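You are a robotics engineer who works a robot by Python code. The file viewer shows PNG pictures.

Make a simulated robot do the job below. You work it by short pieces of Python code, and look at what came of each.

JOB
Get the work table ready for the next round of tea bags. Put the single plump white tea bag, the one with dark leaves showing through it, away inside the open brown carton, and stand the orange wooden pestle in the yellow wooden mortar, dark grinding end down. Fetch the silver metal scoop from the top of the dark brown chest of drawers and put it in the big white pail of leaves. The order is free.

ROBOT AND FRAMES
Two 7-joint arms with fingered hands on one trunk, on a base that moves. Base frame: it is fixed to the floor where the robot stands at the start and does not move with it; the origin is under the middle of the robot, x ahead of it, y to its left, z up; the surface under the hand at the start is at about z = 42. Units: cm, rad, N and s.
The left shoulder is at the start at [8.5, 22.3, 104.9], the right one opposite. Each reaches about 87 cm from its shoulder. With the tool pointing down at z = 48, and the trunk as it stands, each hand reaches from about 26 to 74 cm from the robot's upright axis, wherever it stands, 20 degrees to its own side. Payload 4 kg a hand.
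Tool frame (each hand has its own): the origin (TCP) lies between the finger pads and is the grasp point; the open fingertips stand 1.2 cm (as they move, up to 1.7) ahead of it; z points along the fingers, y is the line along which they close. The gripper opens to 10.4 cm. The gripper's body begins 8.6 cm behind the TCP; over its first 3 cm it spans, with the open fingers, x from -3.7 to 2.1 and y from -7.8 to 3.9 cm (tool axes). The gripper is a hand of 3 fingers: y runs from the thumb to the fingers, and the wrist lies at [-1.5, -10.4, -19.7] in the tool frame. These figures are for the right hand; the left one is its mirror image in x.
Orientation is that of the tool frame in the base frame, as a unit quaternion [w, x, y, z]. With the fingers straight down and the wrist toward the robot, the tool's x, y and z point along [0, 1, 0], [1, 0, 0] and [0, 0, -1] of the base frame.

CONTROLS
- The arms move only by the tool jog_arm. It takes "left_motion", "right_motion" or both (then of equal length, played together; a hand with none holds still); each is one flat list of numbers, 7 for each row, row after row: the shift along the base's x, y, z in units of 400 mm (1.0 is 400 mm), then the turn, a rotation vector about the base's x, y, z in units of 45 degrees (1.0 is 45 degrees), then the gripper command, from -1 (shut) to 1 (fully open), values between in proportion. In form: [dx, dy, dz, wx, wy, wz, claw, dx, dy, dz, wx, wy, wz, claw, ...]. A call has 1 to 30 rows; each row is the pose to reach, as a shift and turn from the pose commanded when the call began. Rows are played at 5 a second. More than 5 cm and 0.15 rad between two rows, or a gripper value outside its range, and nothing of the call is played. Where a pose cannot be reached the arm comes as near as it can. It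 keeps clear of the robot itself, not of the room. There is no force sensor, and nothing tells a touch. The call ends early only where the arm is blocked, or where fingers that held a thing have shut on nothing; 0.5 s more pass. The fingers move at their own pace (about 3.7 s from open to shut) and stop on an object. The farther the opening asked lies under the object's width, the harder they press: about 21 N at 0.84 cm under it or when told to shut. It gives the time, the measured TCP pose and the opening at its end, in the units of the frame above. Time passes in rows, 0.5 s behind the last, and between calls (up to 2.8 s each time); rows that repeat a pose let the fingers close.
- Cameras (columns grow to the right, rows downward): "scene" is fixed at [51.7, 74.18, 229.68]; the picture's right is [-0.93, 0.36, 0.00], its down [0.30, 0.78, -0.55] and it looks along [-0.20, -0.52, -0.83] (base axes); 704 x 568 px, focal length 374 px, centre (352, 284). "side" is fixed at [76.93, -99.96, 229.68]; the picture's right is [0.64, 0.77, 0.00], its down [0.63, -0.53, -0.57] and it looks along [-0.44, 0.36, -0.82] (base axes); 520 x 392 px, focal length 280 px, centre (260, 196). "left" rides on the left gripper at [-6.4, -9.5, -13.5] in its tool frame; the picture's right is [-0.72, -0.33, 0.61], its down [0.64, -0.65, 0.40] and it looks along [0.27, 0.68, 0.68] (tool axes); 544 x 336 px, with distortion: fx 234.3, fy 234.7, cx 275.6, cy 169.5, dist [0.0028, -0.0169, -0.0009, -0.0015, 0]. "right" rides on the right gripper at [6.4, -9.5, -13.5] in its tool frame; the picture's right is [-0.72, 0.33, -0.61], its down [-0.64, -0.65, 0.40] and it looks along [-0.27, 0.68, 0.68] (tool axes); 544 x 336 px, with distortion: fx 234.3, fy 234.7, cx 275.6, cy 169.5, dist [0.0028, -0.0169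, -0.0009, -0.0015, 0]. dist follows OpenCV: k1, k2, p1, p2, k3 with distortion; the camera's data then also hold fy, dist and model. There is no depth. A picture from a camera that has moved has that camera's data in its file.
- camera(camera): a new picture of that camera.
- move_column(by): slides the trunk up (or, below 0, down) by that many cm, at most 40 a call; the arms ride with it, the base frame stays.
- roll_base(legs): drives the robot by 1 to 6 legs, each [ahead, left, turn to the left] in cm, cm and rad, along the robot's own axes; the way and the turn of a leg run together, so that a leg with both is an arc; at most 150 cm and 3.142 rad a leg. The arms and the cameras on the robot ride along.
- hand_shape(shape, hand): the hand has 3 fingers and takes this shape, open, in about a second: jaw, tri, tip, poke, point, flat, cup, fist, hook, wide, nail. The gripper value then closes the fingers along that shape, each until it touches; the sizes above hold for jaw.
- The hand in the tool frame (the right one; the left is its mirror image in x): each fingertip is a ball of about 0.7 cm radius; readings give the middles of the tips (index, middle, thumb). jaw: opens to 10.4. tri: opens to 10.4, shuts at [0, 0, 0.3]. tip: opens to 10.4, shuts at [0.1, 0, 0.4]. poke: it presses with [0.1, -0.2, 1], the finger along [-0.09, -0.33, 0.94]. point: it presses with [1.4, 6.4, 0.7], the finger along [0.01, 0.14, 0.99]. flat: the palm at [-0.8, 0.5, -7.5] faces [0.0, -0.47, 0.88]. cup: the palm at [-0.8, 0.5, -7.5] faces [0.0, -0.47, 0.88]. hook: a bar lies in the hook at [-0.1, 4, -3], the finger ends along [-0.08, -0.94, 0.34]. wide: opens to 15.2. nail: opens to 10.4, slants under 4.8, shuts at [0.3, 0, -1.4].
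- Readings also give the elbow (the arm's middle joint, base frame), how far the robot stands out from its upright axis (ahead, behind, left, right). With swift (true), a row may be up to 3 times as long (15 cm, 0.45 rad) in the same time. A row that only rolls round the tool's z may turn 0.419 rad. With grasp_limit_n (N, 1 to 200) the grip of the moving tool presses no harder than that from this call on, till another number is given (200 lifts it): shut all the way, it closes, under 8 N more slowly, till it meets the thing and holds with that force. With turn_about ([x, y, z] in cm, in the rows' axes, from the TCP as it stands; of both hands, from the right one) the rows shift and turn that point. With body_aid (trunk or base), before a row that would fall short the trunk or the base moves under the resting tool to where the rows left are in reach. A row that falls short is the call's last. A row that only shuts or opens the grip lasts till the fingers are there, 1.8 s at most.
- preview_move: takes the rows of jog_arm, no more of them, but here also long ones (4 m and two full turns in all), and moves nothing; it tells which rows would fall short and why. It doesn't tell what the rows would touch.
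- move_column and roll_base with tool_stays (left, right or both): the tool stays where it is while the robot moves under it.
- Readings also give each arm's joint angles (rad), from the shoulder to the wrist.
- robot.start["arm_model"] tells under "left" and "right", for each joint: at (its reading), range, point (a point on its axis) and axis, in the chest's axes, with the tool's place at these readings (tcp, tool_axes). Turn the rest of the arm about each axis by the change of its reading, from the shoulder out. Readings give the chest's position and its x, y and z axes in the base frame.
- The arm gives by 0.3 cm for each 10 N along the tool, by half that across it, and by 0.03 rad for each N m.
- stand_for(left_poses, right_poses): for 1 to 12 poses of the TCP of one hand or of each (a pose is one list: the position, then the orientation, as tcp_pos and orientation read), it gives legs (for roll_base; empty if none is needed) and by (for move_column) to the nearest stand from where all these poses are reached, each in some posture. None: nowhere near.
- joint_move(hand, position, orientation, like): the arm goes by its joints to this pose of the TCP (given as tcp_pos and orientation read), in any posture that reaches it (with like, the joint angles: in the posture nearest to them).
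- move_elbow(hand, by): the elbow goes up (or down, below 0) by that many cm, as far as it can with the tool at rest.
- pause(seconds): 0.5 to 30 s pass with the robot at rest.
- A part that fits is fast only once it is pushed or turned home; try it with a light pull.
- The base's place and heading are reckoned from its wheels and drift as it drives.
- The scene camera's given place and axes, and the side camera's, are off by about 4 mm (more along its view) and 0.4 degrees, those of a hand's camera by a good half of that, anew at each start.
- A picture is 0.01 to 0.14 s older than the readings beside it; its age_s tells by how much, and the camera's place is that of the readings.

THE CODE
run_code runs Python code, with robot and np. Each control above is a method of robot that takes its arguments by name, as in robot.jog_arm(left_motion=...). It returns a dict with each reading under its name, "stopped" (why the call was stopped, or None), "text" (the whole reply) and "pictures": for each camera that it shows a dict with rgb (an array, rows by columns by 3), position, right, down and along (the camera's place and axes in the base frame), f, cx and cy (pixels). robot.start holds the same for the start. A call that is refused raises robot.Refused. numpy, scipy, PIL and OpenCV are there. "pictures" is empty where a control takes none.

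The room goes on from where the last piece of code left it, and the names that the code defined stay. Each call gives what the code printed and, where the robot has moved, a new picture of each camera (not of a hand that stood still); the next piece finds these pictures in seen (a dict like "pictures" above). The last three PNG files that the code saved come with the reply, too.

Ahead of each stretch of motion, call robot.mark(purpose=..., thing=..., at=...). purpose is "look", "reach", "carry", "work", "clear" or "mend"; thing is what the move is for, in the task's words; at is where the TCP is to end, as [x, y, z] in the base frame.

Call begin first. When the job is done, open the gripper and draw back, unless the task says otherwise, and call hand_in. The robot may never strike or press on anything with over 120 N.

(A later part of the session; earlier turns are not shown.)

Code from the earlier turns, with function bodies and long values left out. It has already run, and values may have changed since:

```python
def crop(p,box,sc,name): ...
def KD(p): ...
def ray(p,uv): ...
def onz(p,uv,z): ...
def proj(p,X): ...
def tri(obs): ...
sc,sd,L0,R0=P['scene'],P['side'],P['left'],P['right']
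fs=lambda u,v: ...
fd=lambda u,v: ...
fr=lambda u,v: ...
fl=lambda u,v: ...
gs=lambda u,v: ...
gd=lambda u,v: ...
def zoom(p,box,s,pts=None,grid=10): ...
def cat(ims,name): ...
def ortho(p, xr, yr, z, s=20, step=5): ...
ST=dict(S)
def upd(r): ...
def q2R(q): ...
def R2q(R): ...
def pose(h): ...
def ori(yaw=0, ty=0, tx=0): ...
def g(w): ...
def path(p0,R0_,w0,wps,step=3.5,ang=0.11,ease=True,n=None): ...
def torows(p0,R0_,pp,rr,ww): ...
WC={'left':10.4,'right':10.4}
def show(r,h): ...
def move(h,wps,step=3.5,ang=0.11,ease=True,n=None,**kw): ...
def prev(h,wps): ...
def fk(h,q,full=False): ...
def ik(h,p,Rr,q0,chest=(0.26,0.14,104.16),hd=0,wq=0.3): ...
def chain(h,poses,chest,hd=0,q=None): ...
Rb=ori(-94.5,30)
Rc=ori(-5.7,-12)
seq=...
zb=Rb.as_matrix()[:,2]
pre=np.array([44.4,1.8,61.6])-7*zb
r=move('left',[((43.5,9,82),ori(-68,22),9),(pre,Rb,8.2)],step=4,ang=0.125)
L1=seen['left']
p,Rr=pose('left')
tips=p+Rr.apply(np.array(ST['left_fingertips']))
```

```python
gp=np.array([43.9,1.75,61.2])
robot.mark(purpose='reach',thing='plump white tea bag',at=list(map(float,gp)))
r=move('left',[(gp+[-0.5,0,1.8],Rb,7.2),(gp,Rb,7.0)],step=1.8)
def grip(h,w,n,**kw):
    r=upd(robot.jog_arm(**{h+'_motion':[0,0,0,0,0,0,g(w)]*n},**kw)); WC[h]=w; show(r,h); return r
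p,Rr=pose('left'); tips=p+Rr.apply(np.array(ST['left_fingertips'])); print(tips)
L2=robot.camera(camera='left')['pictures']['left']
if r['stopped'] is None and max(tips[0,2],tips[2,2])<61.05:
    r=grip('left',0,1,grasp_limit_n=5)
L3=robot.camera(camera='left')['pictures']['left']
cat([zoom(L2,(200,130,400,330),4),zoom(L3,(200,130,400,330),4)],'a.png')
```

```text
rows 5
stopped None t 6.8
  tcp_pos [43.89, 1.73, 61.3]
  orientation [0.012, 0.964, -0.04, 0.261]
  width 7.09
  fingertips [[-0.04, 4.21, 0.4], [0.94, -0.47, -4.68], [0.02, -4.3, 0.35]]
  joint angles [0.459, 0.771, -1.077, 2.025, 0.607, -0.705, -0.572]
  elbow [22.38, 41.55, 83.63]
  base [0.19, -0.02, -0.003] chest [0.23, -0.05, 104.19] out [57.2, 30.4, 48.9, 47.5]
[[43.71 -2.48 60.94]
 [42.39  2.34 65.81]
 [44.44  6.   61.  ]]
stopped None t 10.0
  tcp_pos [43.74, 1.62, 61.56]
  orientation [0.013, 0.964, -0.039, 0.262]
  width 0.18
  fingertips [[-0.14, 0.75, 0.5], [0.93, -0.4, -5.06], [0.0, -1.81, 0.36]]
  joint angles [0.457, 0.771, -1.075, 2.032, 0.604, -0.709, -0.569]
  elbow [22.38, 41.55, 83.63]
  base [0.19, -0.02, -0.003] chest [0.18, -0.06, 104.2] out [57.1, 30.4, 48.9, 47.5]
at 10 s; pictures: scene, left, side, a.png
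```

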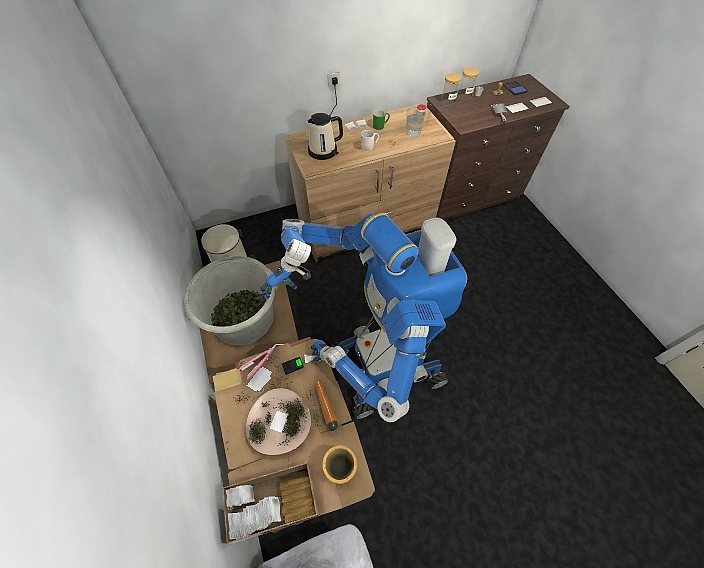

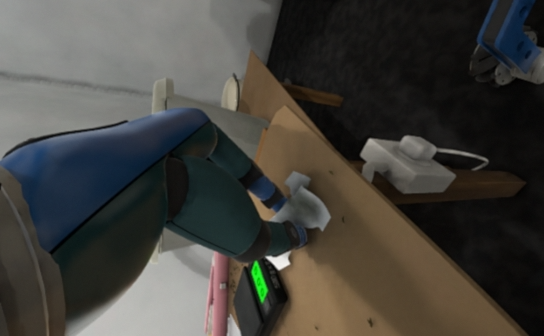

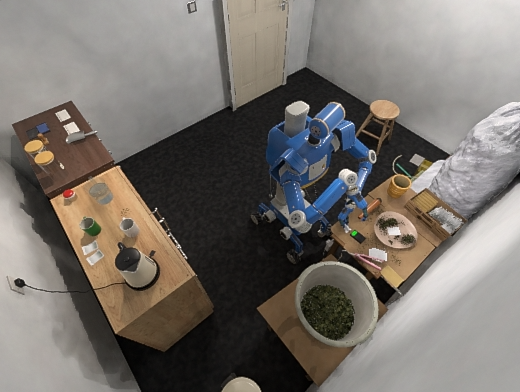

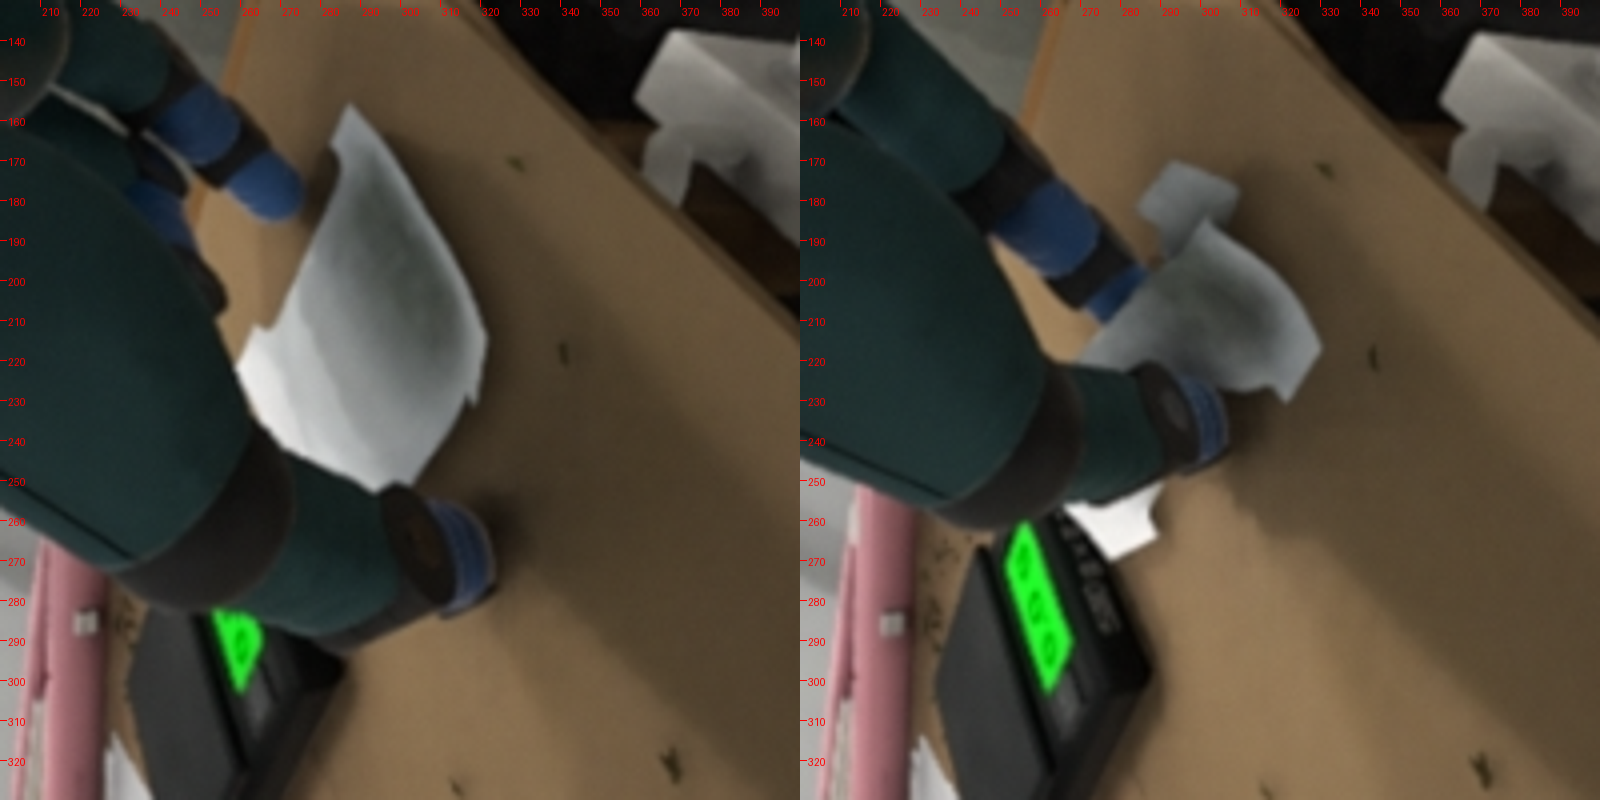

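```python
robot.mark(purpose='carry',thing='plump white tea bag',at=[78,49.4,63])
p,Rr=pose('left')
r=move('left',[(p+[0,0,4],Rr,0),((47,8,79),ori(-80,18),0)],step=2.5)
L4=robot.camera(camera='left')['pictures']['left']; R4=robot.camera(camera='right')['pictures']['right']
cat([zoom(L4,(200,130,400,330),4),zoom(R4,(0,130,200,330),4)],'a.png')
```

```text
rows 9
stopped None t 12.7
  tcp_pos [47.25, 8.07, 78.56]
  orientation [-0.014, 0.984, 0.084, 0.154]
  width 0.01
  fingertips [[-0.12, 0.46, 0.52], [0.93, -0.35, -5.74], [0.08, -1.94, 0.44]]
  joint angles [0.67, 0.976, -0.735, 2.236, 1.096, -1.103, -0.302]
  elbow [26.34, 45.65, 92.08]
  base [0.19, -0.02, -0.003] chest [0.25, -0.04, 104.24] out [57.2, 30.4, 53.1, 47.5]
at 13 s; pictures: scene, left, side, a.png
```

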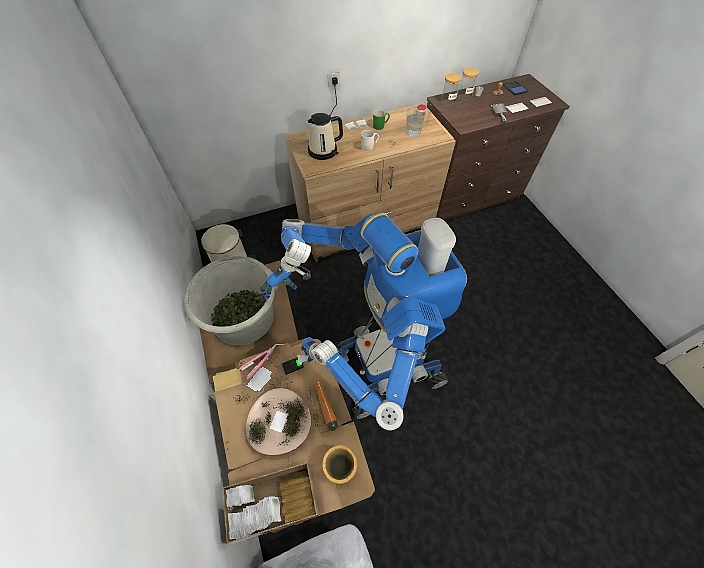

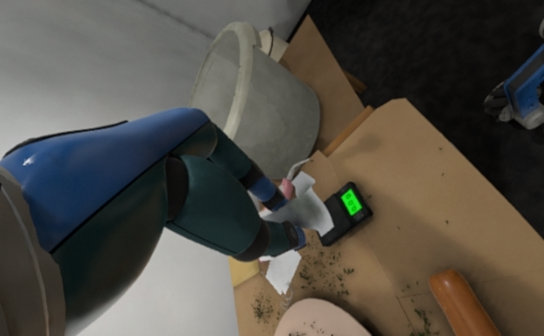

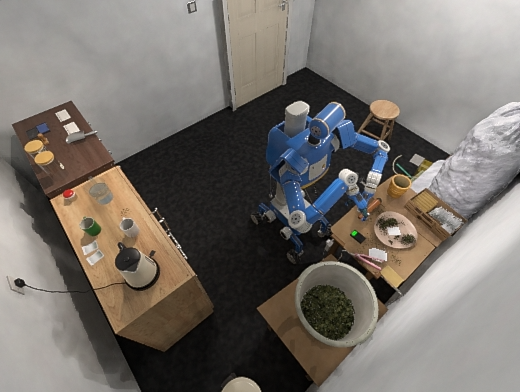

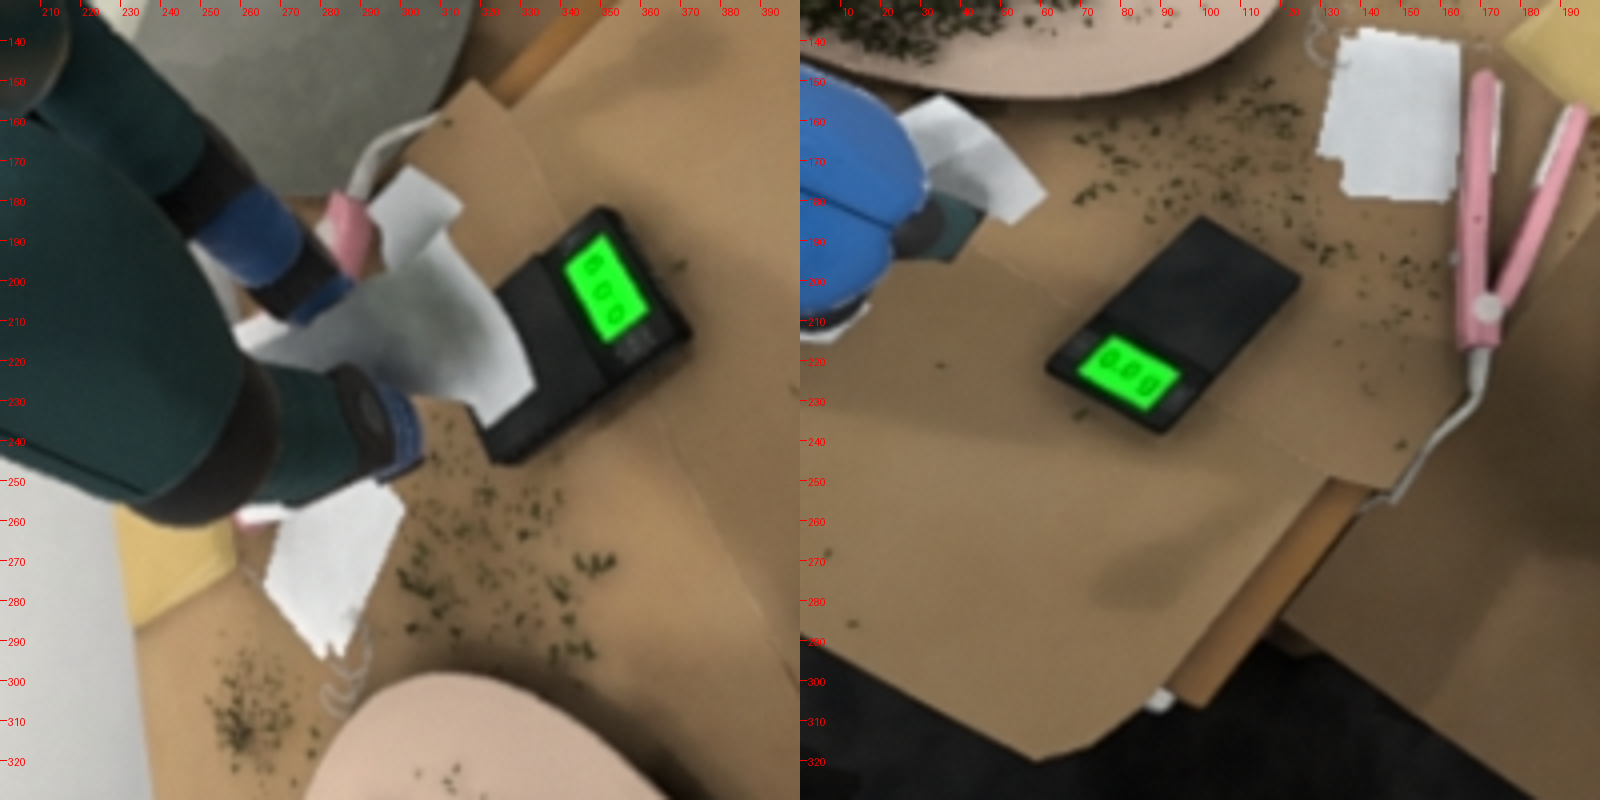

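```python
robot.mark(purpose='carry',thing='plump white tea bag',at=[78,49.1,64])
r=upd(robot.roll_base(legs=[[4.5,18,0]])); show(r,'left')
rp=prev('left',[((66,40,80),ori(-35,0),0),((77.8,49.1,75),Rc,0),((77.8,49.1,63.8),Rc,0)])
if 'every row' in rp['text']:
    r=move('left',[((68,41,80),ori(-30,-2),0),((77.8,49.1,75),Rc,0)],step=3.5,ang=0.11)
```

```text
stopped None t 15.2
  tcp_pos [51.59, 26.47, 78.58]
  orientation [-0.014, 0.984, 0.085, 0.154]
  width 0.01
  fingertips [[-0.12, 0.46, 0.52], [0.93, -0.35, -5.74], [0.04, -1.84, 0.37]]
  joint angles [0.668, 0.976, -0.735, 2.236, 1.094, -1.101, -0.302]
  elbow [30.79, 64.13, 92.0]
  base [4.42, 17.99, 0.004] chest [4.66, 18.3, 104.45] out [57.2, 32.7, 53.2, 47.3]
every row is in reach
left fingertips at the last pose, as now bent (base frame): [[78.2, 48.7, 63.4], [77.6, 51.0, 69.2], [75.9, 49.1, 63.4]]
rows 15
stopped None t 18.8
  tcp_pos [77.73, 48.83, 74.91]
  orientation [0.069, 0.739, 0.665, -0.078]
  width 0.01
  fingertips [[-0.21, 0.35, 0.35], [0.93, -0.35, -5.74], [0.56, -1.68, 0.38]]
  joint angles [0.834, 0.812, -0.527, 1.091, 1.15, -1.002, 0.133]
  elbow [35.77, 59.38, 92.66]
  base [4.41, 17.95, 0.004] chest [4.57, 18.17, 104.39] out [78.0, 32.7, 48.9, 47.4]
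at 19 s; pictures: scene, right, left, side
```

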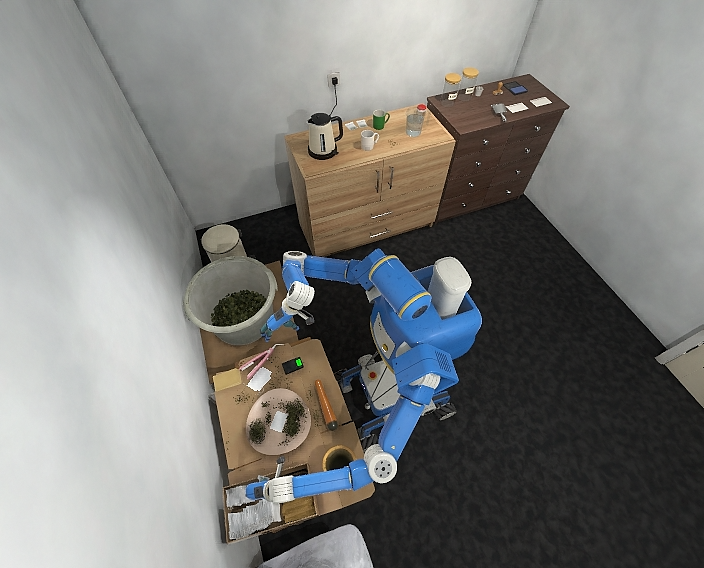

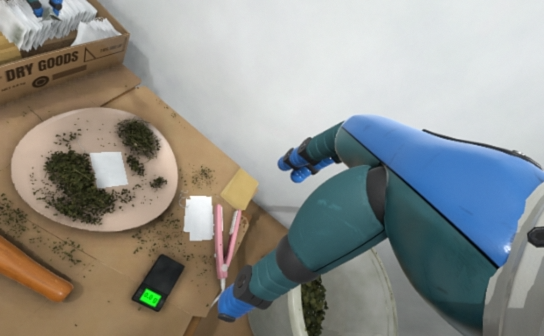

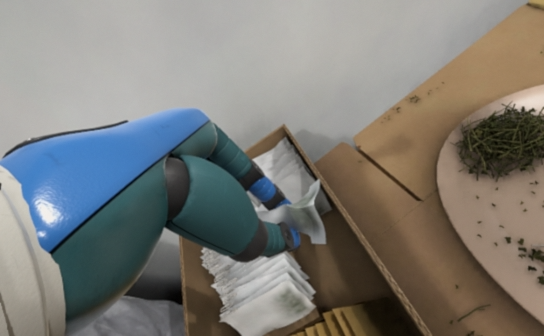

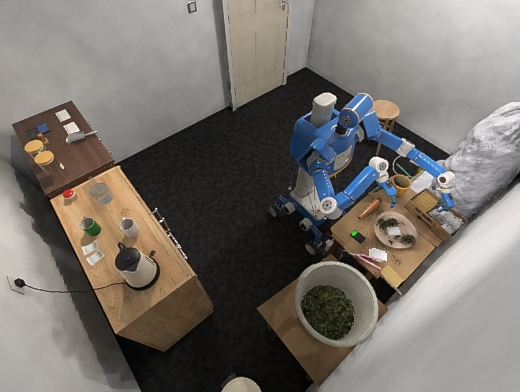

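```python
L5=seen['left'];R5=seen['right']
rim=[[60.2,47.2,69.2],[92.3,44.0,69.2],[93.8,61.7,69.2],[77.8,45.45,69.2],[77.8,49.1,60.4],[77.8,49.1,64]]
cat([zoom(L5,(170,110,450,336),5,pts=rim,grid=20)],'a.png')
cat([ortho(L5,(66,98),(34,66),69.2,26,2),ortho(L5,(66,98),(34,66),60.3,26,2)],'b.png')
cat([zoom(R5,(0,0,150,110),7,pts=rim,grid=20)],'c.png')
```

```text
at 19 s; pictures: a.png, b.png, c.png
```

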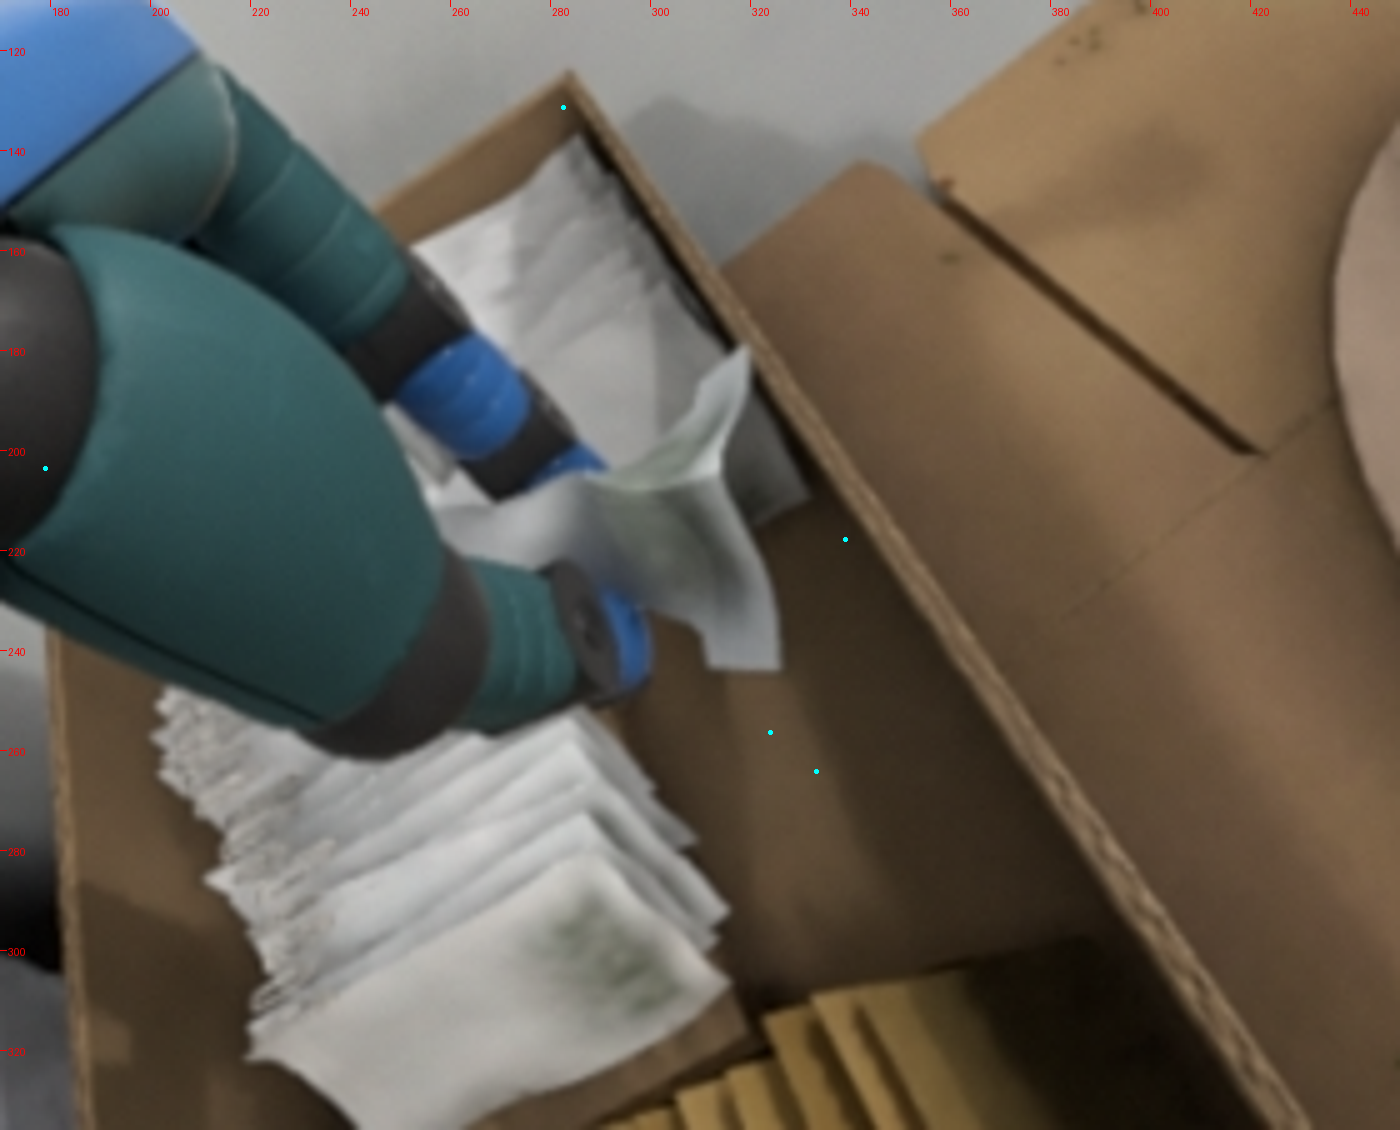

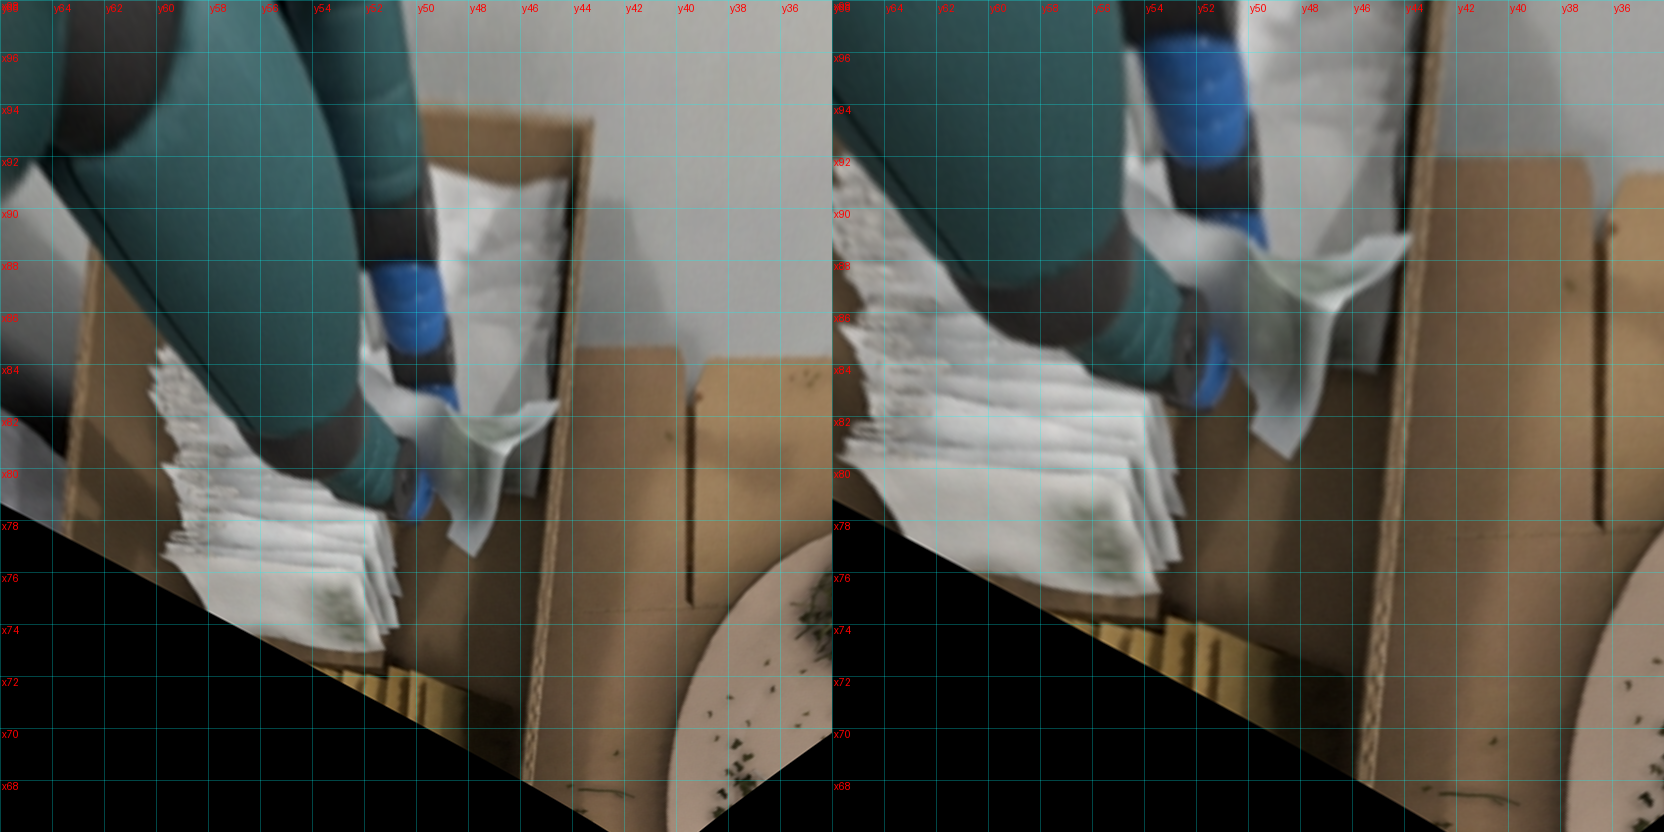

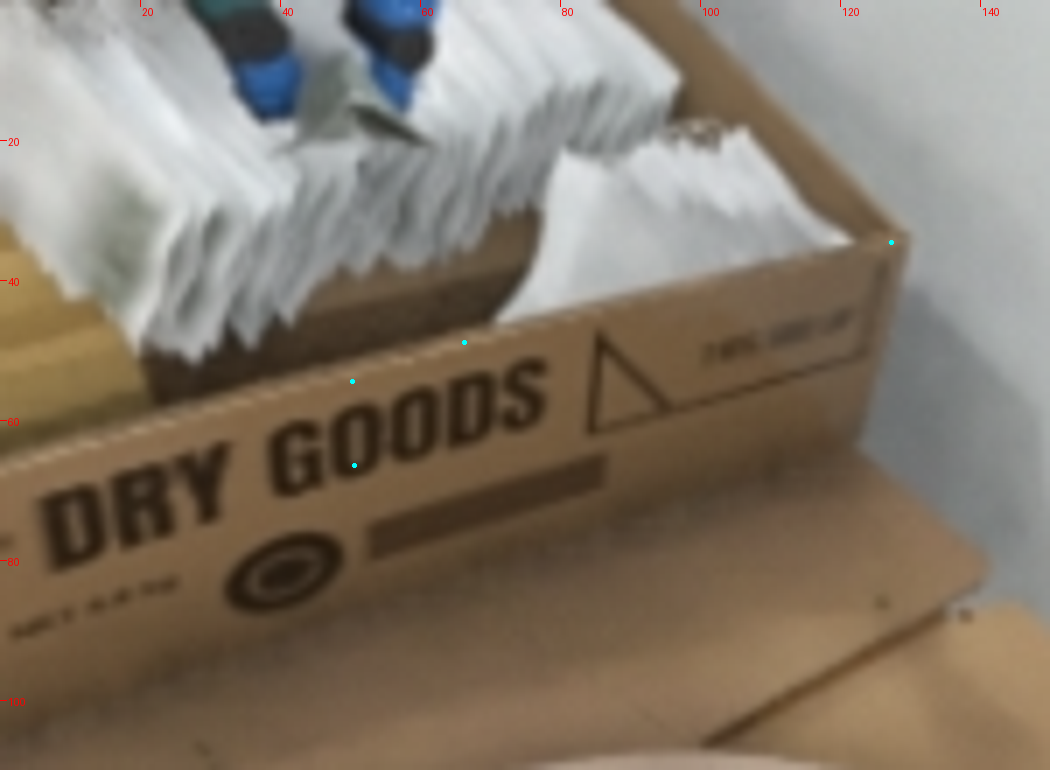

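```python
print(tri([(L5,(320,179)),(R5,(61,20.5))]),tri([(L5,(326,243)),(R5,(40,21.5))]),tri([(L5,(284,124)),(R5,(129.5,33))]))
robot.mark(purpose='carry',thing='plump white tea bag',at=[79.1,49.1,63.2])
r=move('left',[((78.9,49.4,70.5),Rc,0),((79.1,49.1,63.2),ori(-5.7,-8),0)],step=2.0)
L6=robot.camera(camera='left')['pictures']['left']; R6=robot.camera(camera='right')['pictures']['right']
cat([zoom(L6,(170,110,450,336),4,grid=20),zoom(R6,(0,0,150,110),5,grid=20)],'a.png')
```

```text
(array([76.74, 45.17, 77.14]), array([ 0.7,  1.1,  2.5, -2.4])) (array([74.14, 47.3 , 75.16]), array([-0.1, -0.5, -1.2,  0.7])) (array([91.91, 43.37, 70.4 ]), array([-0. , -0. , -0.1,  0.1]))
rows 7
stopped None t 21.6
  tcp_pos [79.02, 49.23, 63.4]
  orientation [0.047, 0.739, 0.67, -0.049]
  width 0.01
  fingertips [[-0.23, 0.46, 0.4], [0.93, -0.35, -5.74], [0.23, -1.66, 0.41]]
  joint angles [0.833, 0.625, -0.565, 0.75, 1.1, -0.777, -0.065]
  elbow [37.52, 54.27, 89.36]
  base [4.41, 17.95, 0.004] chest [4.57, 18.15, 104.4] out [79.3, 32.7, 44.0, 47.4]
at 22 s; pictures: scene, left, side, a.png
```

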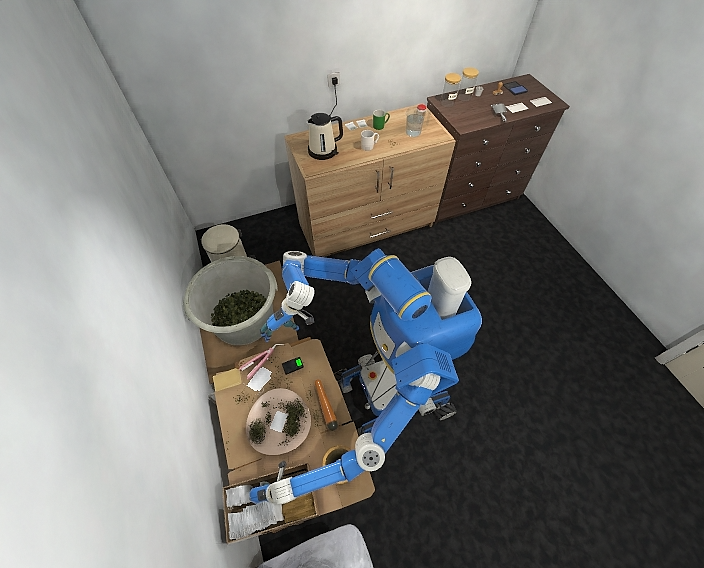

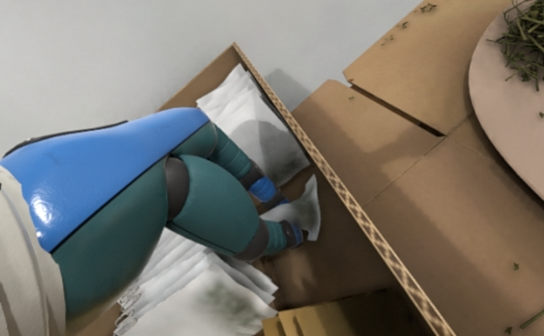

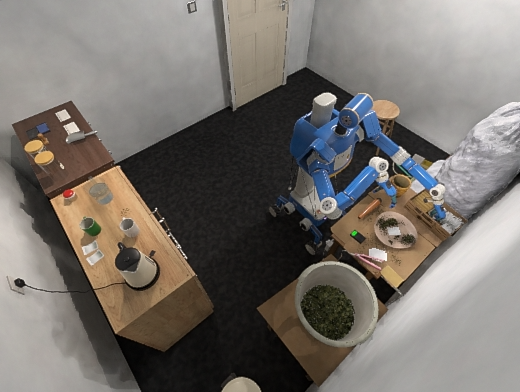

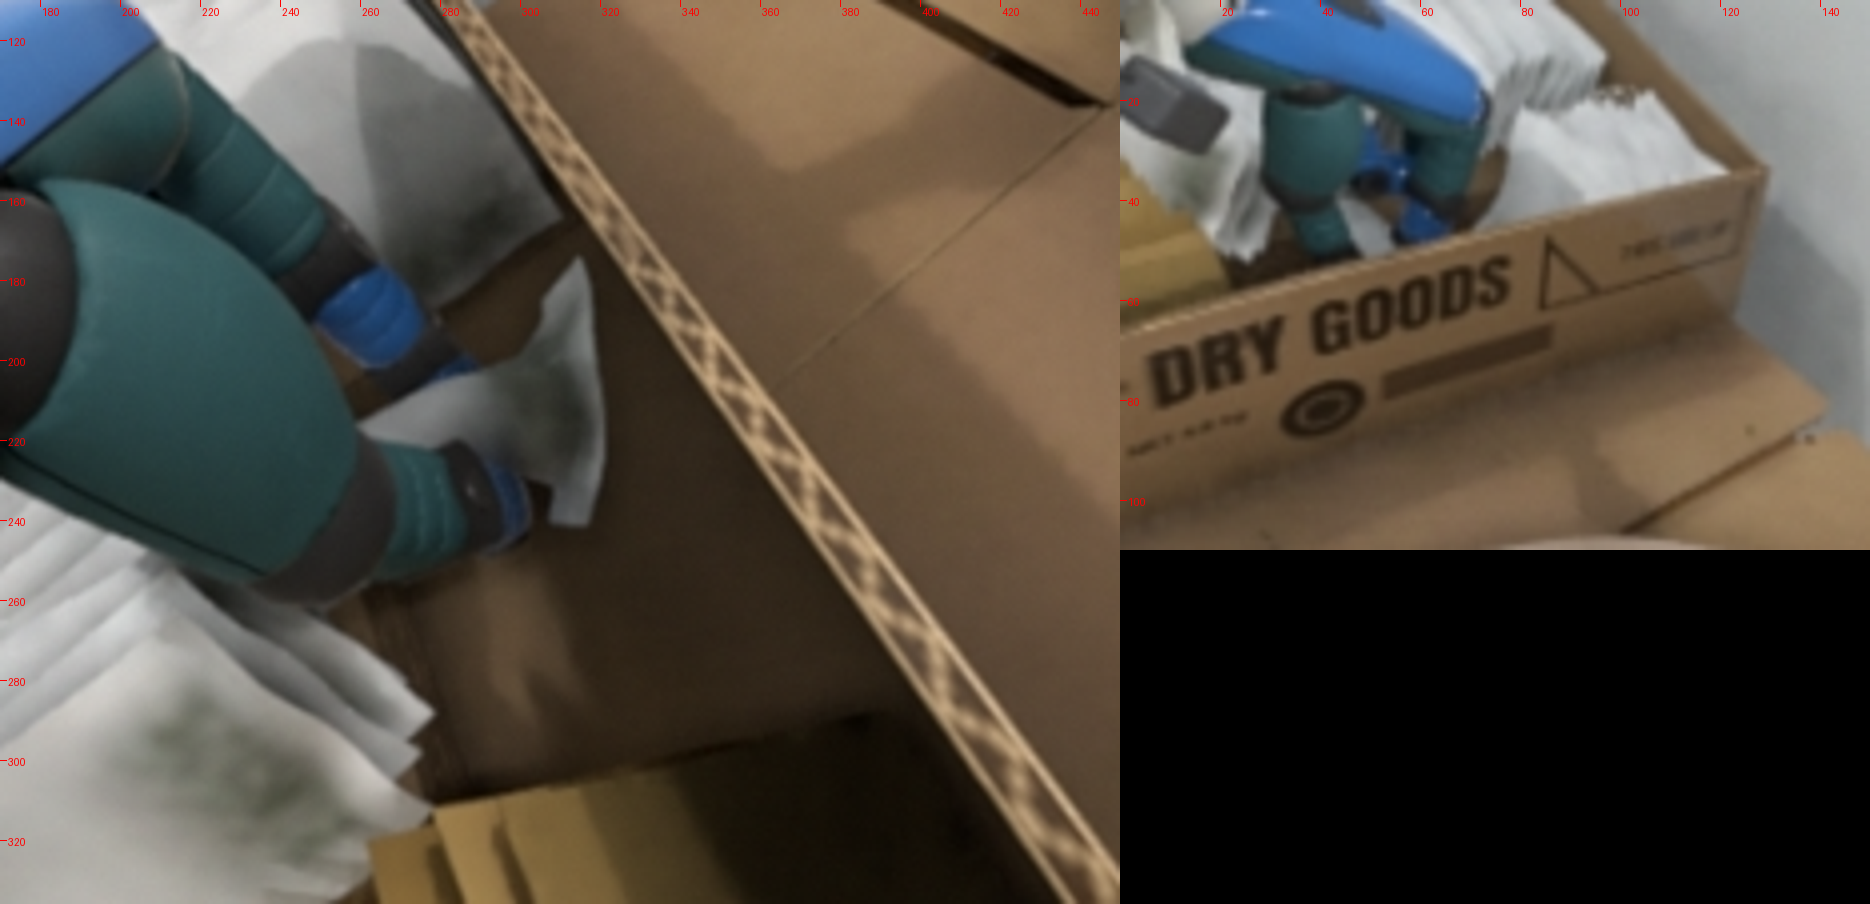

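```python
robot.mark(purpose='clear',thing='plump white tea bag',at=[76,47.5,78])
r=grip('left',6.2,1)
L7=robot.camera(camera='left')['pictures']['left']
p,Rr=pose('left')
r=move('left',[(p+[0,0,8.5],Rr,6.2),((75.5,47,78),ori(-5,-3),7.5)],step=2.8)
L8=robot.camera(camera='left')['pictures']['left']
cat([zoom(L7,(170,110,400,336),4,grid=20),zoom(L8,(170,110,400,336),4,grid=20)],'a.png')
```

```text
stopped None t 23.2
  tcp_pos [79.01, 49.22, 63.37]
  orientation [0.047, 0.739, 0.67, -0.049]
  width 6.27
  fingertips [[0.01, 3.81, 0.35], [0.88, -0.42, -4.69], [0.02, -3.99, 0.33]]
  joint angles [0.833, 0.623, -0.565, 0.75, 1.1, -0.777, -0.065]
  elbow [37.52, 54.27, 89.36]
  base [4.41, 17.95, 0.004] chest [4.57, 18.15, 104.4] out [80.3, 32.7, 44.0, 47.4]
rows 7
stopped None t 25.2
  tcp_pos [75.42, 47.12, 77.9]
  orientation [0.02, 0.736, 0.676, -0.021]
  width 7.68
  fingertips [[0.04, 4.36, 0.43], [0.88, -0.42, -4.69], [0.03, -4.53, 0.3]]
  joint angles [0.829, 0.885, -0.588, 1.354, 0.958, -1.11, 0.379]
  elbow [35.09, 60.84, 93.7]
  base [4.41, 17.95, 0.004] chest [4.56, 18.16, 104.38] out [76.8, 32.7, 50.6, 47.4]
at 25 s; pictures: scene, left, side, a.png
```

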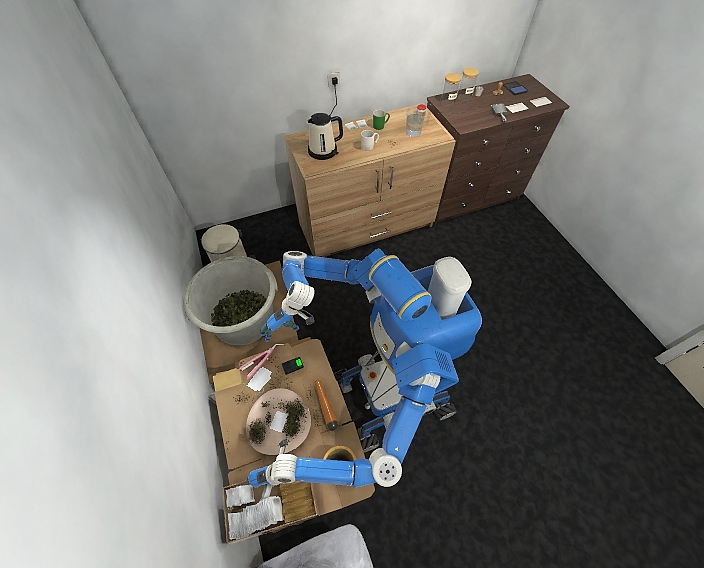

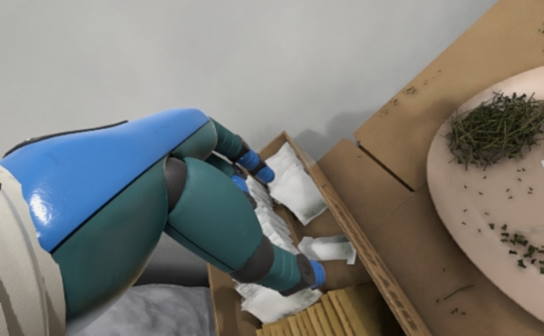

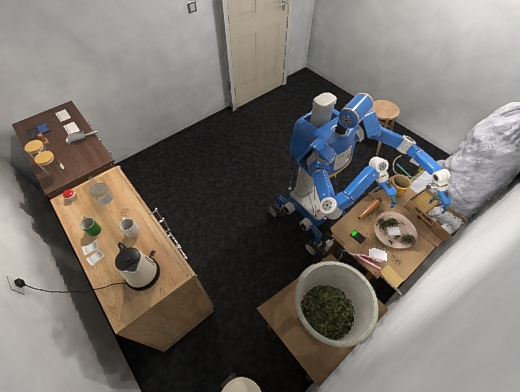

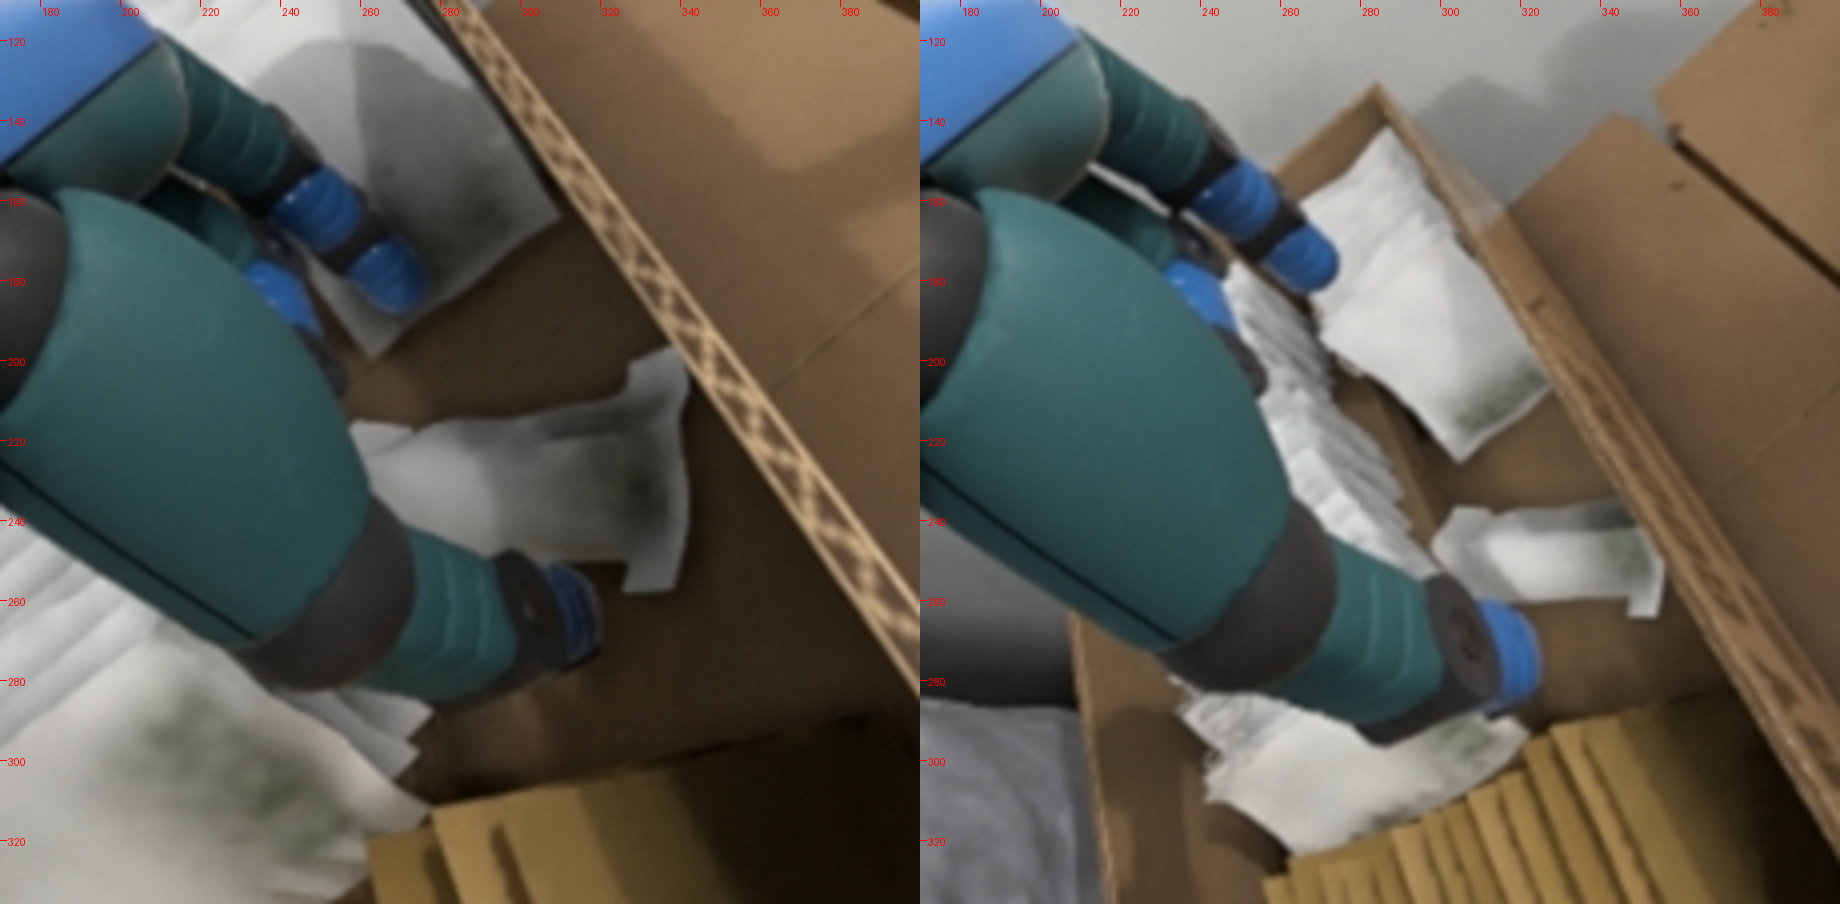

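```python
cat([ortho(R5,(36,66),(-10,34),61.3,18,2),ortho(R0,(36,66),(-10,34),61.3,18,2)],'a.png')
cat([ortho(R5,(36,66),(0,44),62,18,2),ortho(L0,(36,66),(0,44),62,18,2)],'b.png')
Rp=ori(0,22); Rm=ori(15,-68)
rp=prev('left',[((60,33,78),ori(0,8),8),((45.9,19.5,69),Rp,7),((45.9,22,62.2),Rp,7),((45.9,22.5,66),Rp,7),((46.5,33,84),ori(6,-25),7),((48.3,52,93),Rm,7),((48.3,52,77),Rm,7)])
chain('left',[((60,33,78),ori(0,8)),((45.9,19.5,69),Rp),((45.9,22,62.2),Rp),((45.9,22.5,66),Rp),((46.5,33,84),ori(6,-25)),((48.3,52,93),Rm),((48.3,52,77),Rm)],ST['chest position'])
```

```text
left hand would fall short: row 5, 6, 7 (row 5: joint 4 at its end (1 is at the shoulder); short by 6.7 cm and 0.262 rad; another posture of the arm reaches the last pose; with body_aid the robot looks for a place from which the rows are in reach)
left fingertips at the last pose, as now bent (base frame): [[52.8, 52.7, 76.9], [46.9, 56.3, 78.0], [44.2, 50.5, 76.9]]
[60. 33. 78.] q [ 0.84  0.87 -0.87  2.05  0.58 -1.59  1.07] err 0.00 elb [35. 60. 93.] wr [50. 32. 98.]
[45.9 19.5 69. ] q [ 1.1   0.4  -1.51  2.02  0.5  -1.97  1.63] err 0.00 elb [42. 45. 92.] wr [35. 14. 88.]
[45.9 22.  62.2] q [ 1.12  0.42 -1.71  1.94  0.47 -1.79  1.76] err 0.00 elb [42. 46. 92.] wr [35. 16. 81.]
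[45.9 22.5 66. ] q [ 1.3   0.45 -1.78  2.04  0.64 -1.77  1.87] err 0.00 elb [44. 45. 98.] wr [35. 17. 85.]
[46.5 33.  84. ] q [ 0.17  0.36 -0.01  2.51  0.57 -1.83  0.78] err 4.71 elb [20. 52. 75.] wr [ 37.  42. 101.]
[48.3 52.  93. ] q [-0.01  0.45  0.78  2.17  1.49 -1.5   0.72] err 0.00 elb [13. 56. 77.] wr [33. 68. 99.]
[48.3 52.  77. ] q [-0.21  0.3   0.61  1.94  1.5  -1.29  0.25] err 0.00 elb [ 7. 52. 75.] wr [33. 68. 83.]
at 25 s; pictures: scene, side, a.png, b.png
```

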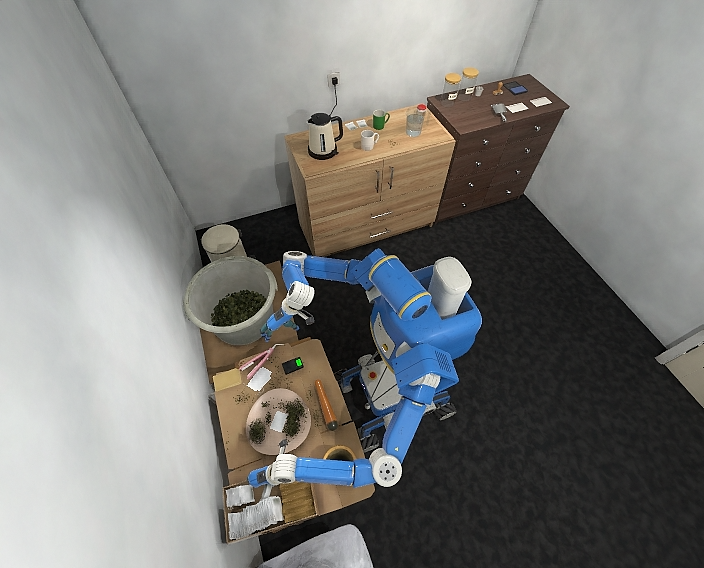

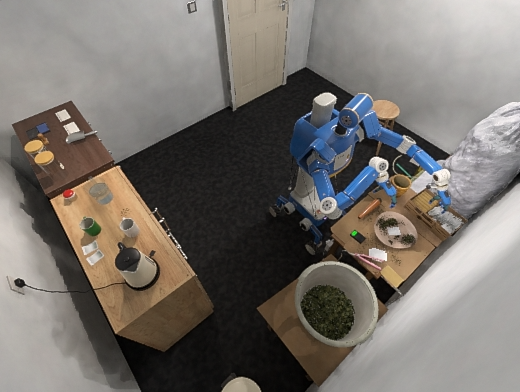

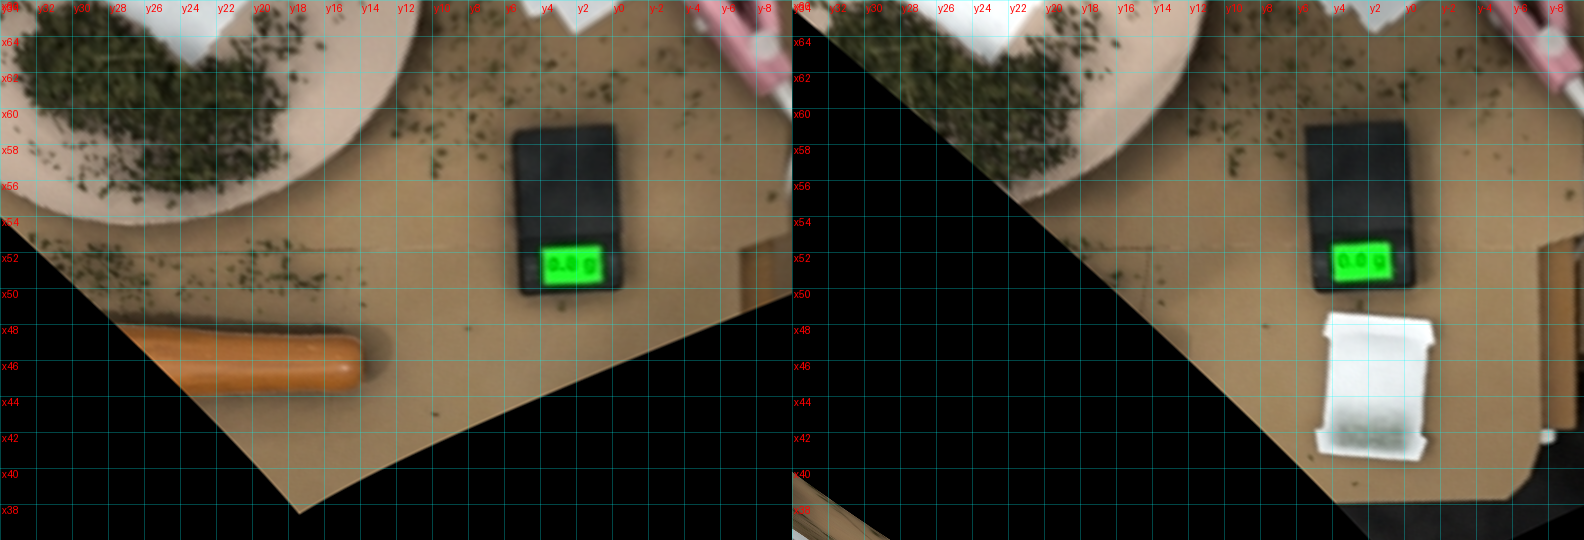

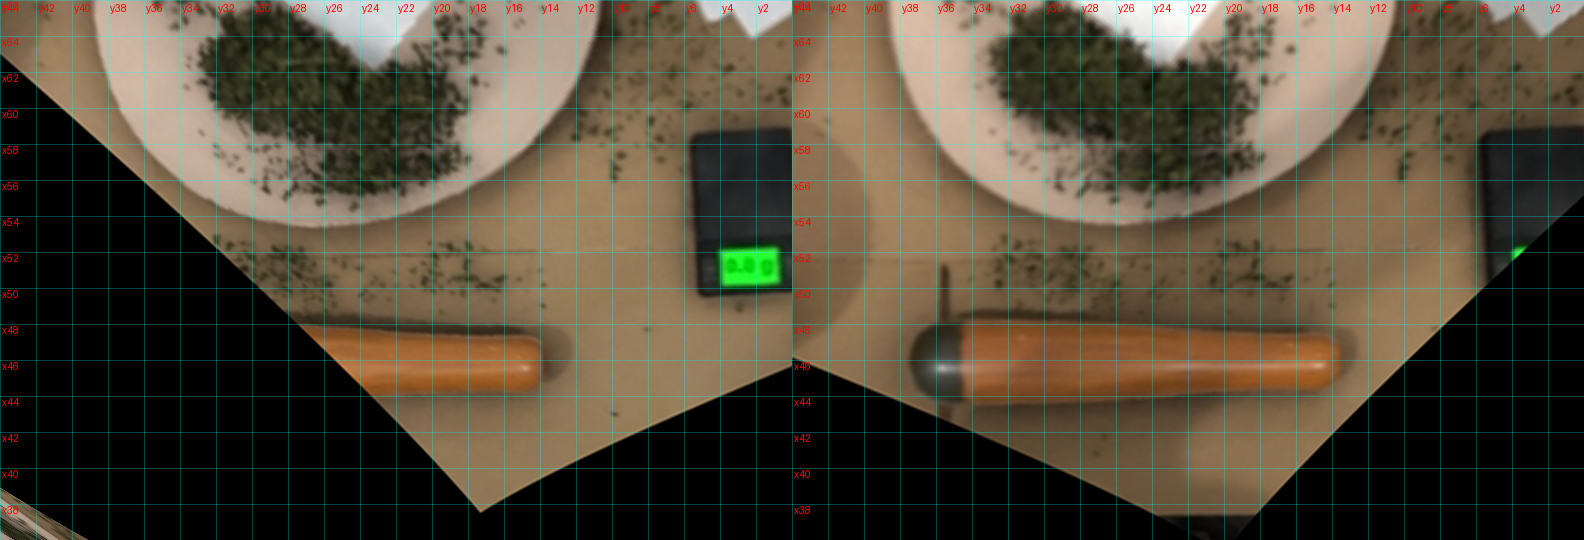

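```python
Rp=ori(0,15); Rm=ori(15,-75); Rm2=ori(15,-60)
seq=[((60,33,77),ori(0,8)),((46.3,20.3,69),Rp),((45.8,22,62.2),Rp),((46.2,22.5,66),Rp),((52,26,75),ori(0,-2)),((57,35,87),ori(5,-35)),((54,46,93),ori(11,-62)),((48.3,52,92),Rm),((48.3,49,77),Rm2)]
rp=prev('left',[(a,b,7) for a,b in seq])
chain('left',seq,ST['chest position'])
```

```text
every row is in reach
left fingertips at the last pose, as now bent (base frame): [[52.8, 49.7, 76.8], [46.9, 53.2, 78.6], [44.2, 47.5, 76.9]]
[60. 33. 77.] q [ 0.81  0.85 -0.87  2.04  0.55 -1.58  1.07] err 0.00 elb [35. 60. 92.] wr [50. 32. 97.]
[46.3 20.3 69. ] q [ 0.93  0.48 -1.37  2.1   0.35 -1.93  1.53] err 0.00 elb [39. 49. 88.] wr [36. 17. 88.]
[45.8 22.  62.2] q [ 0.9   0.51 -1.53  2.01  0.27 -1.77  1.61] err 0.00 elb [38. 50. 88.] wr [35. 18. 82.]
[46.2 22.5 66. ] q [ 1.05  0.56 -1.57  2.1   0.42 -1.79  1.7 ] err 0.00 elb [41. 50. 92.] wr [36. 19. 85.]
[52. 26. 75.] q [ 1.1   0.94 -1.34  2.26  0.6  -1.43  1.64] err 0.00 elb [38. 60. 99.] wr [42. 28. 95.]
[57. 35. 87.] q [ 0.99  1.54 -1.1   2.24  1.06 -0.62  1.53] err 0.00 elb [ 25.  70. 108.] wr [ 46.  47. 102.]
[54. 46. 93.] q [ 0.67  1.98 -1.06  2.17  0.56  0.25  2.31] err 0.01 elb [ 13.  71. 116.] wr [ 40.  62. 101.]
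[48.3 52.  92. ] q [ 0.6   2.11 -1.33  2.15  0.99  0.7   1.9 ] err 0.00 elb [ 10.  70. 118.] wr [33. 68. 96.]
[48.3 49.  77. ] q [ 0.47  1.81 -1.33  2.11  1.27  0.45  1.27] err 0.00 elb [ 15.  72. 110.] wr [34. 64. 86.]
at 25 s; pictures: scene, side
```

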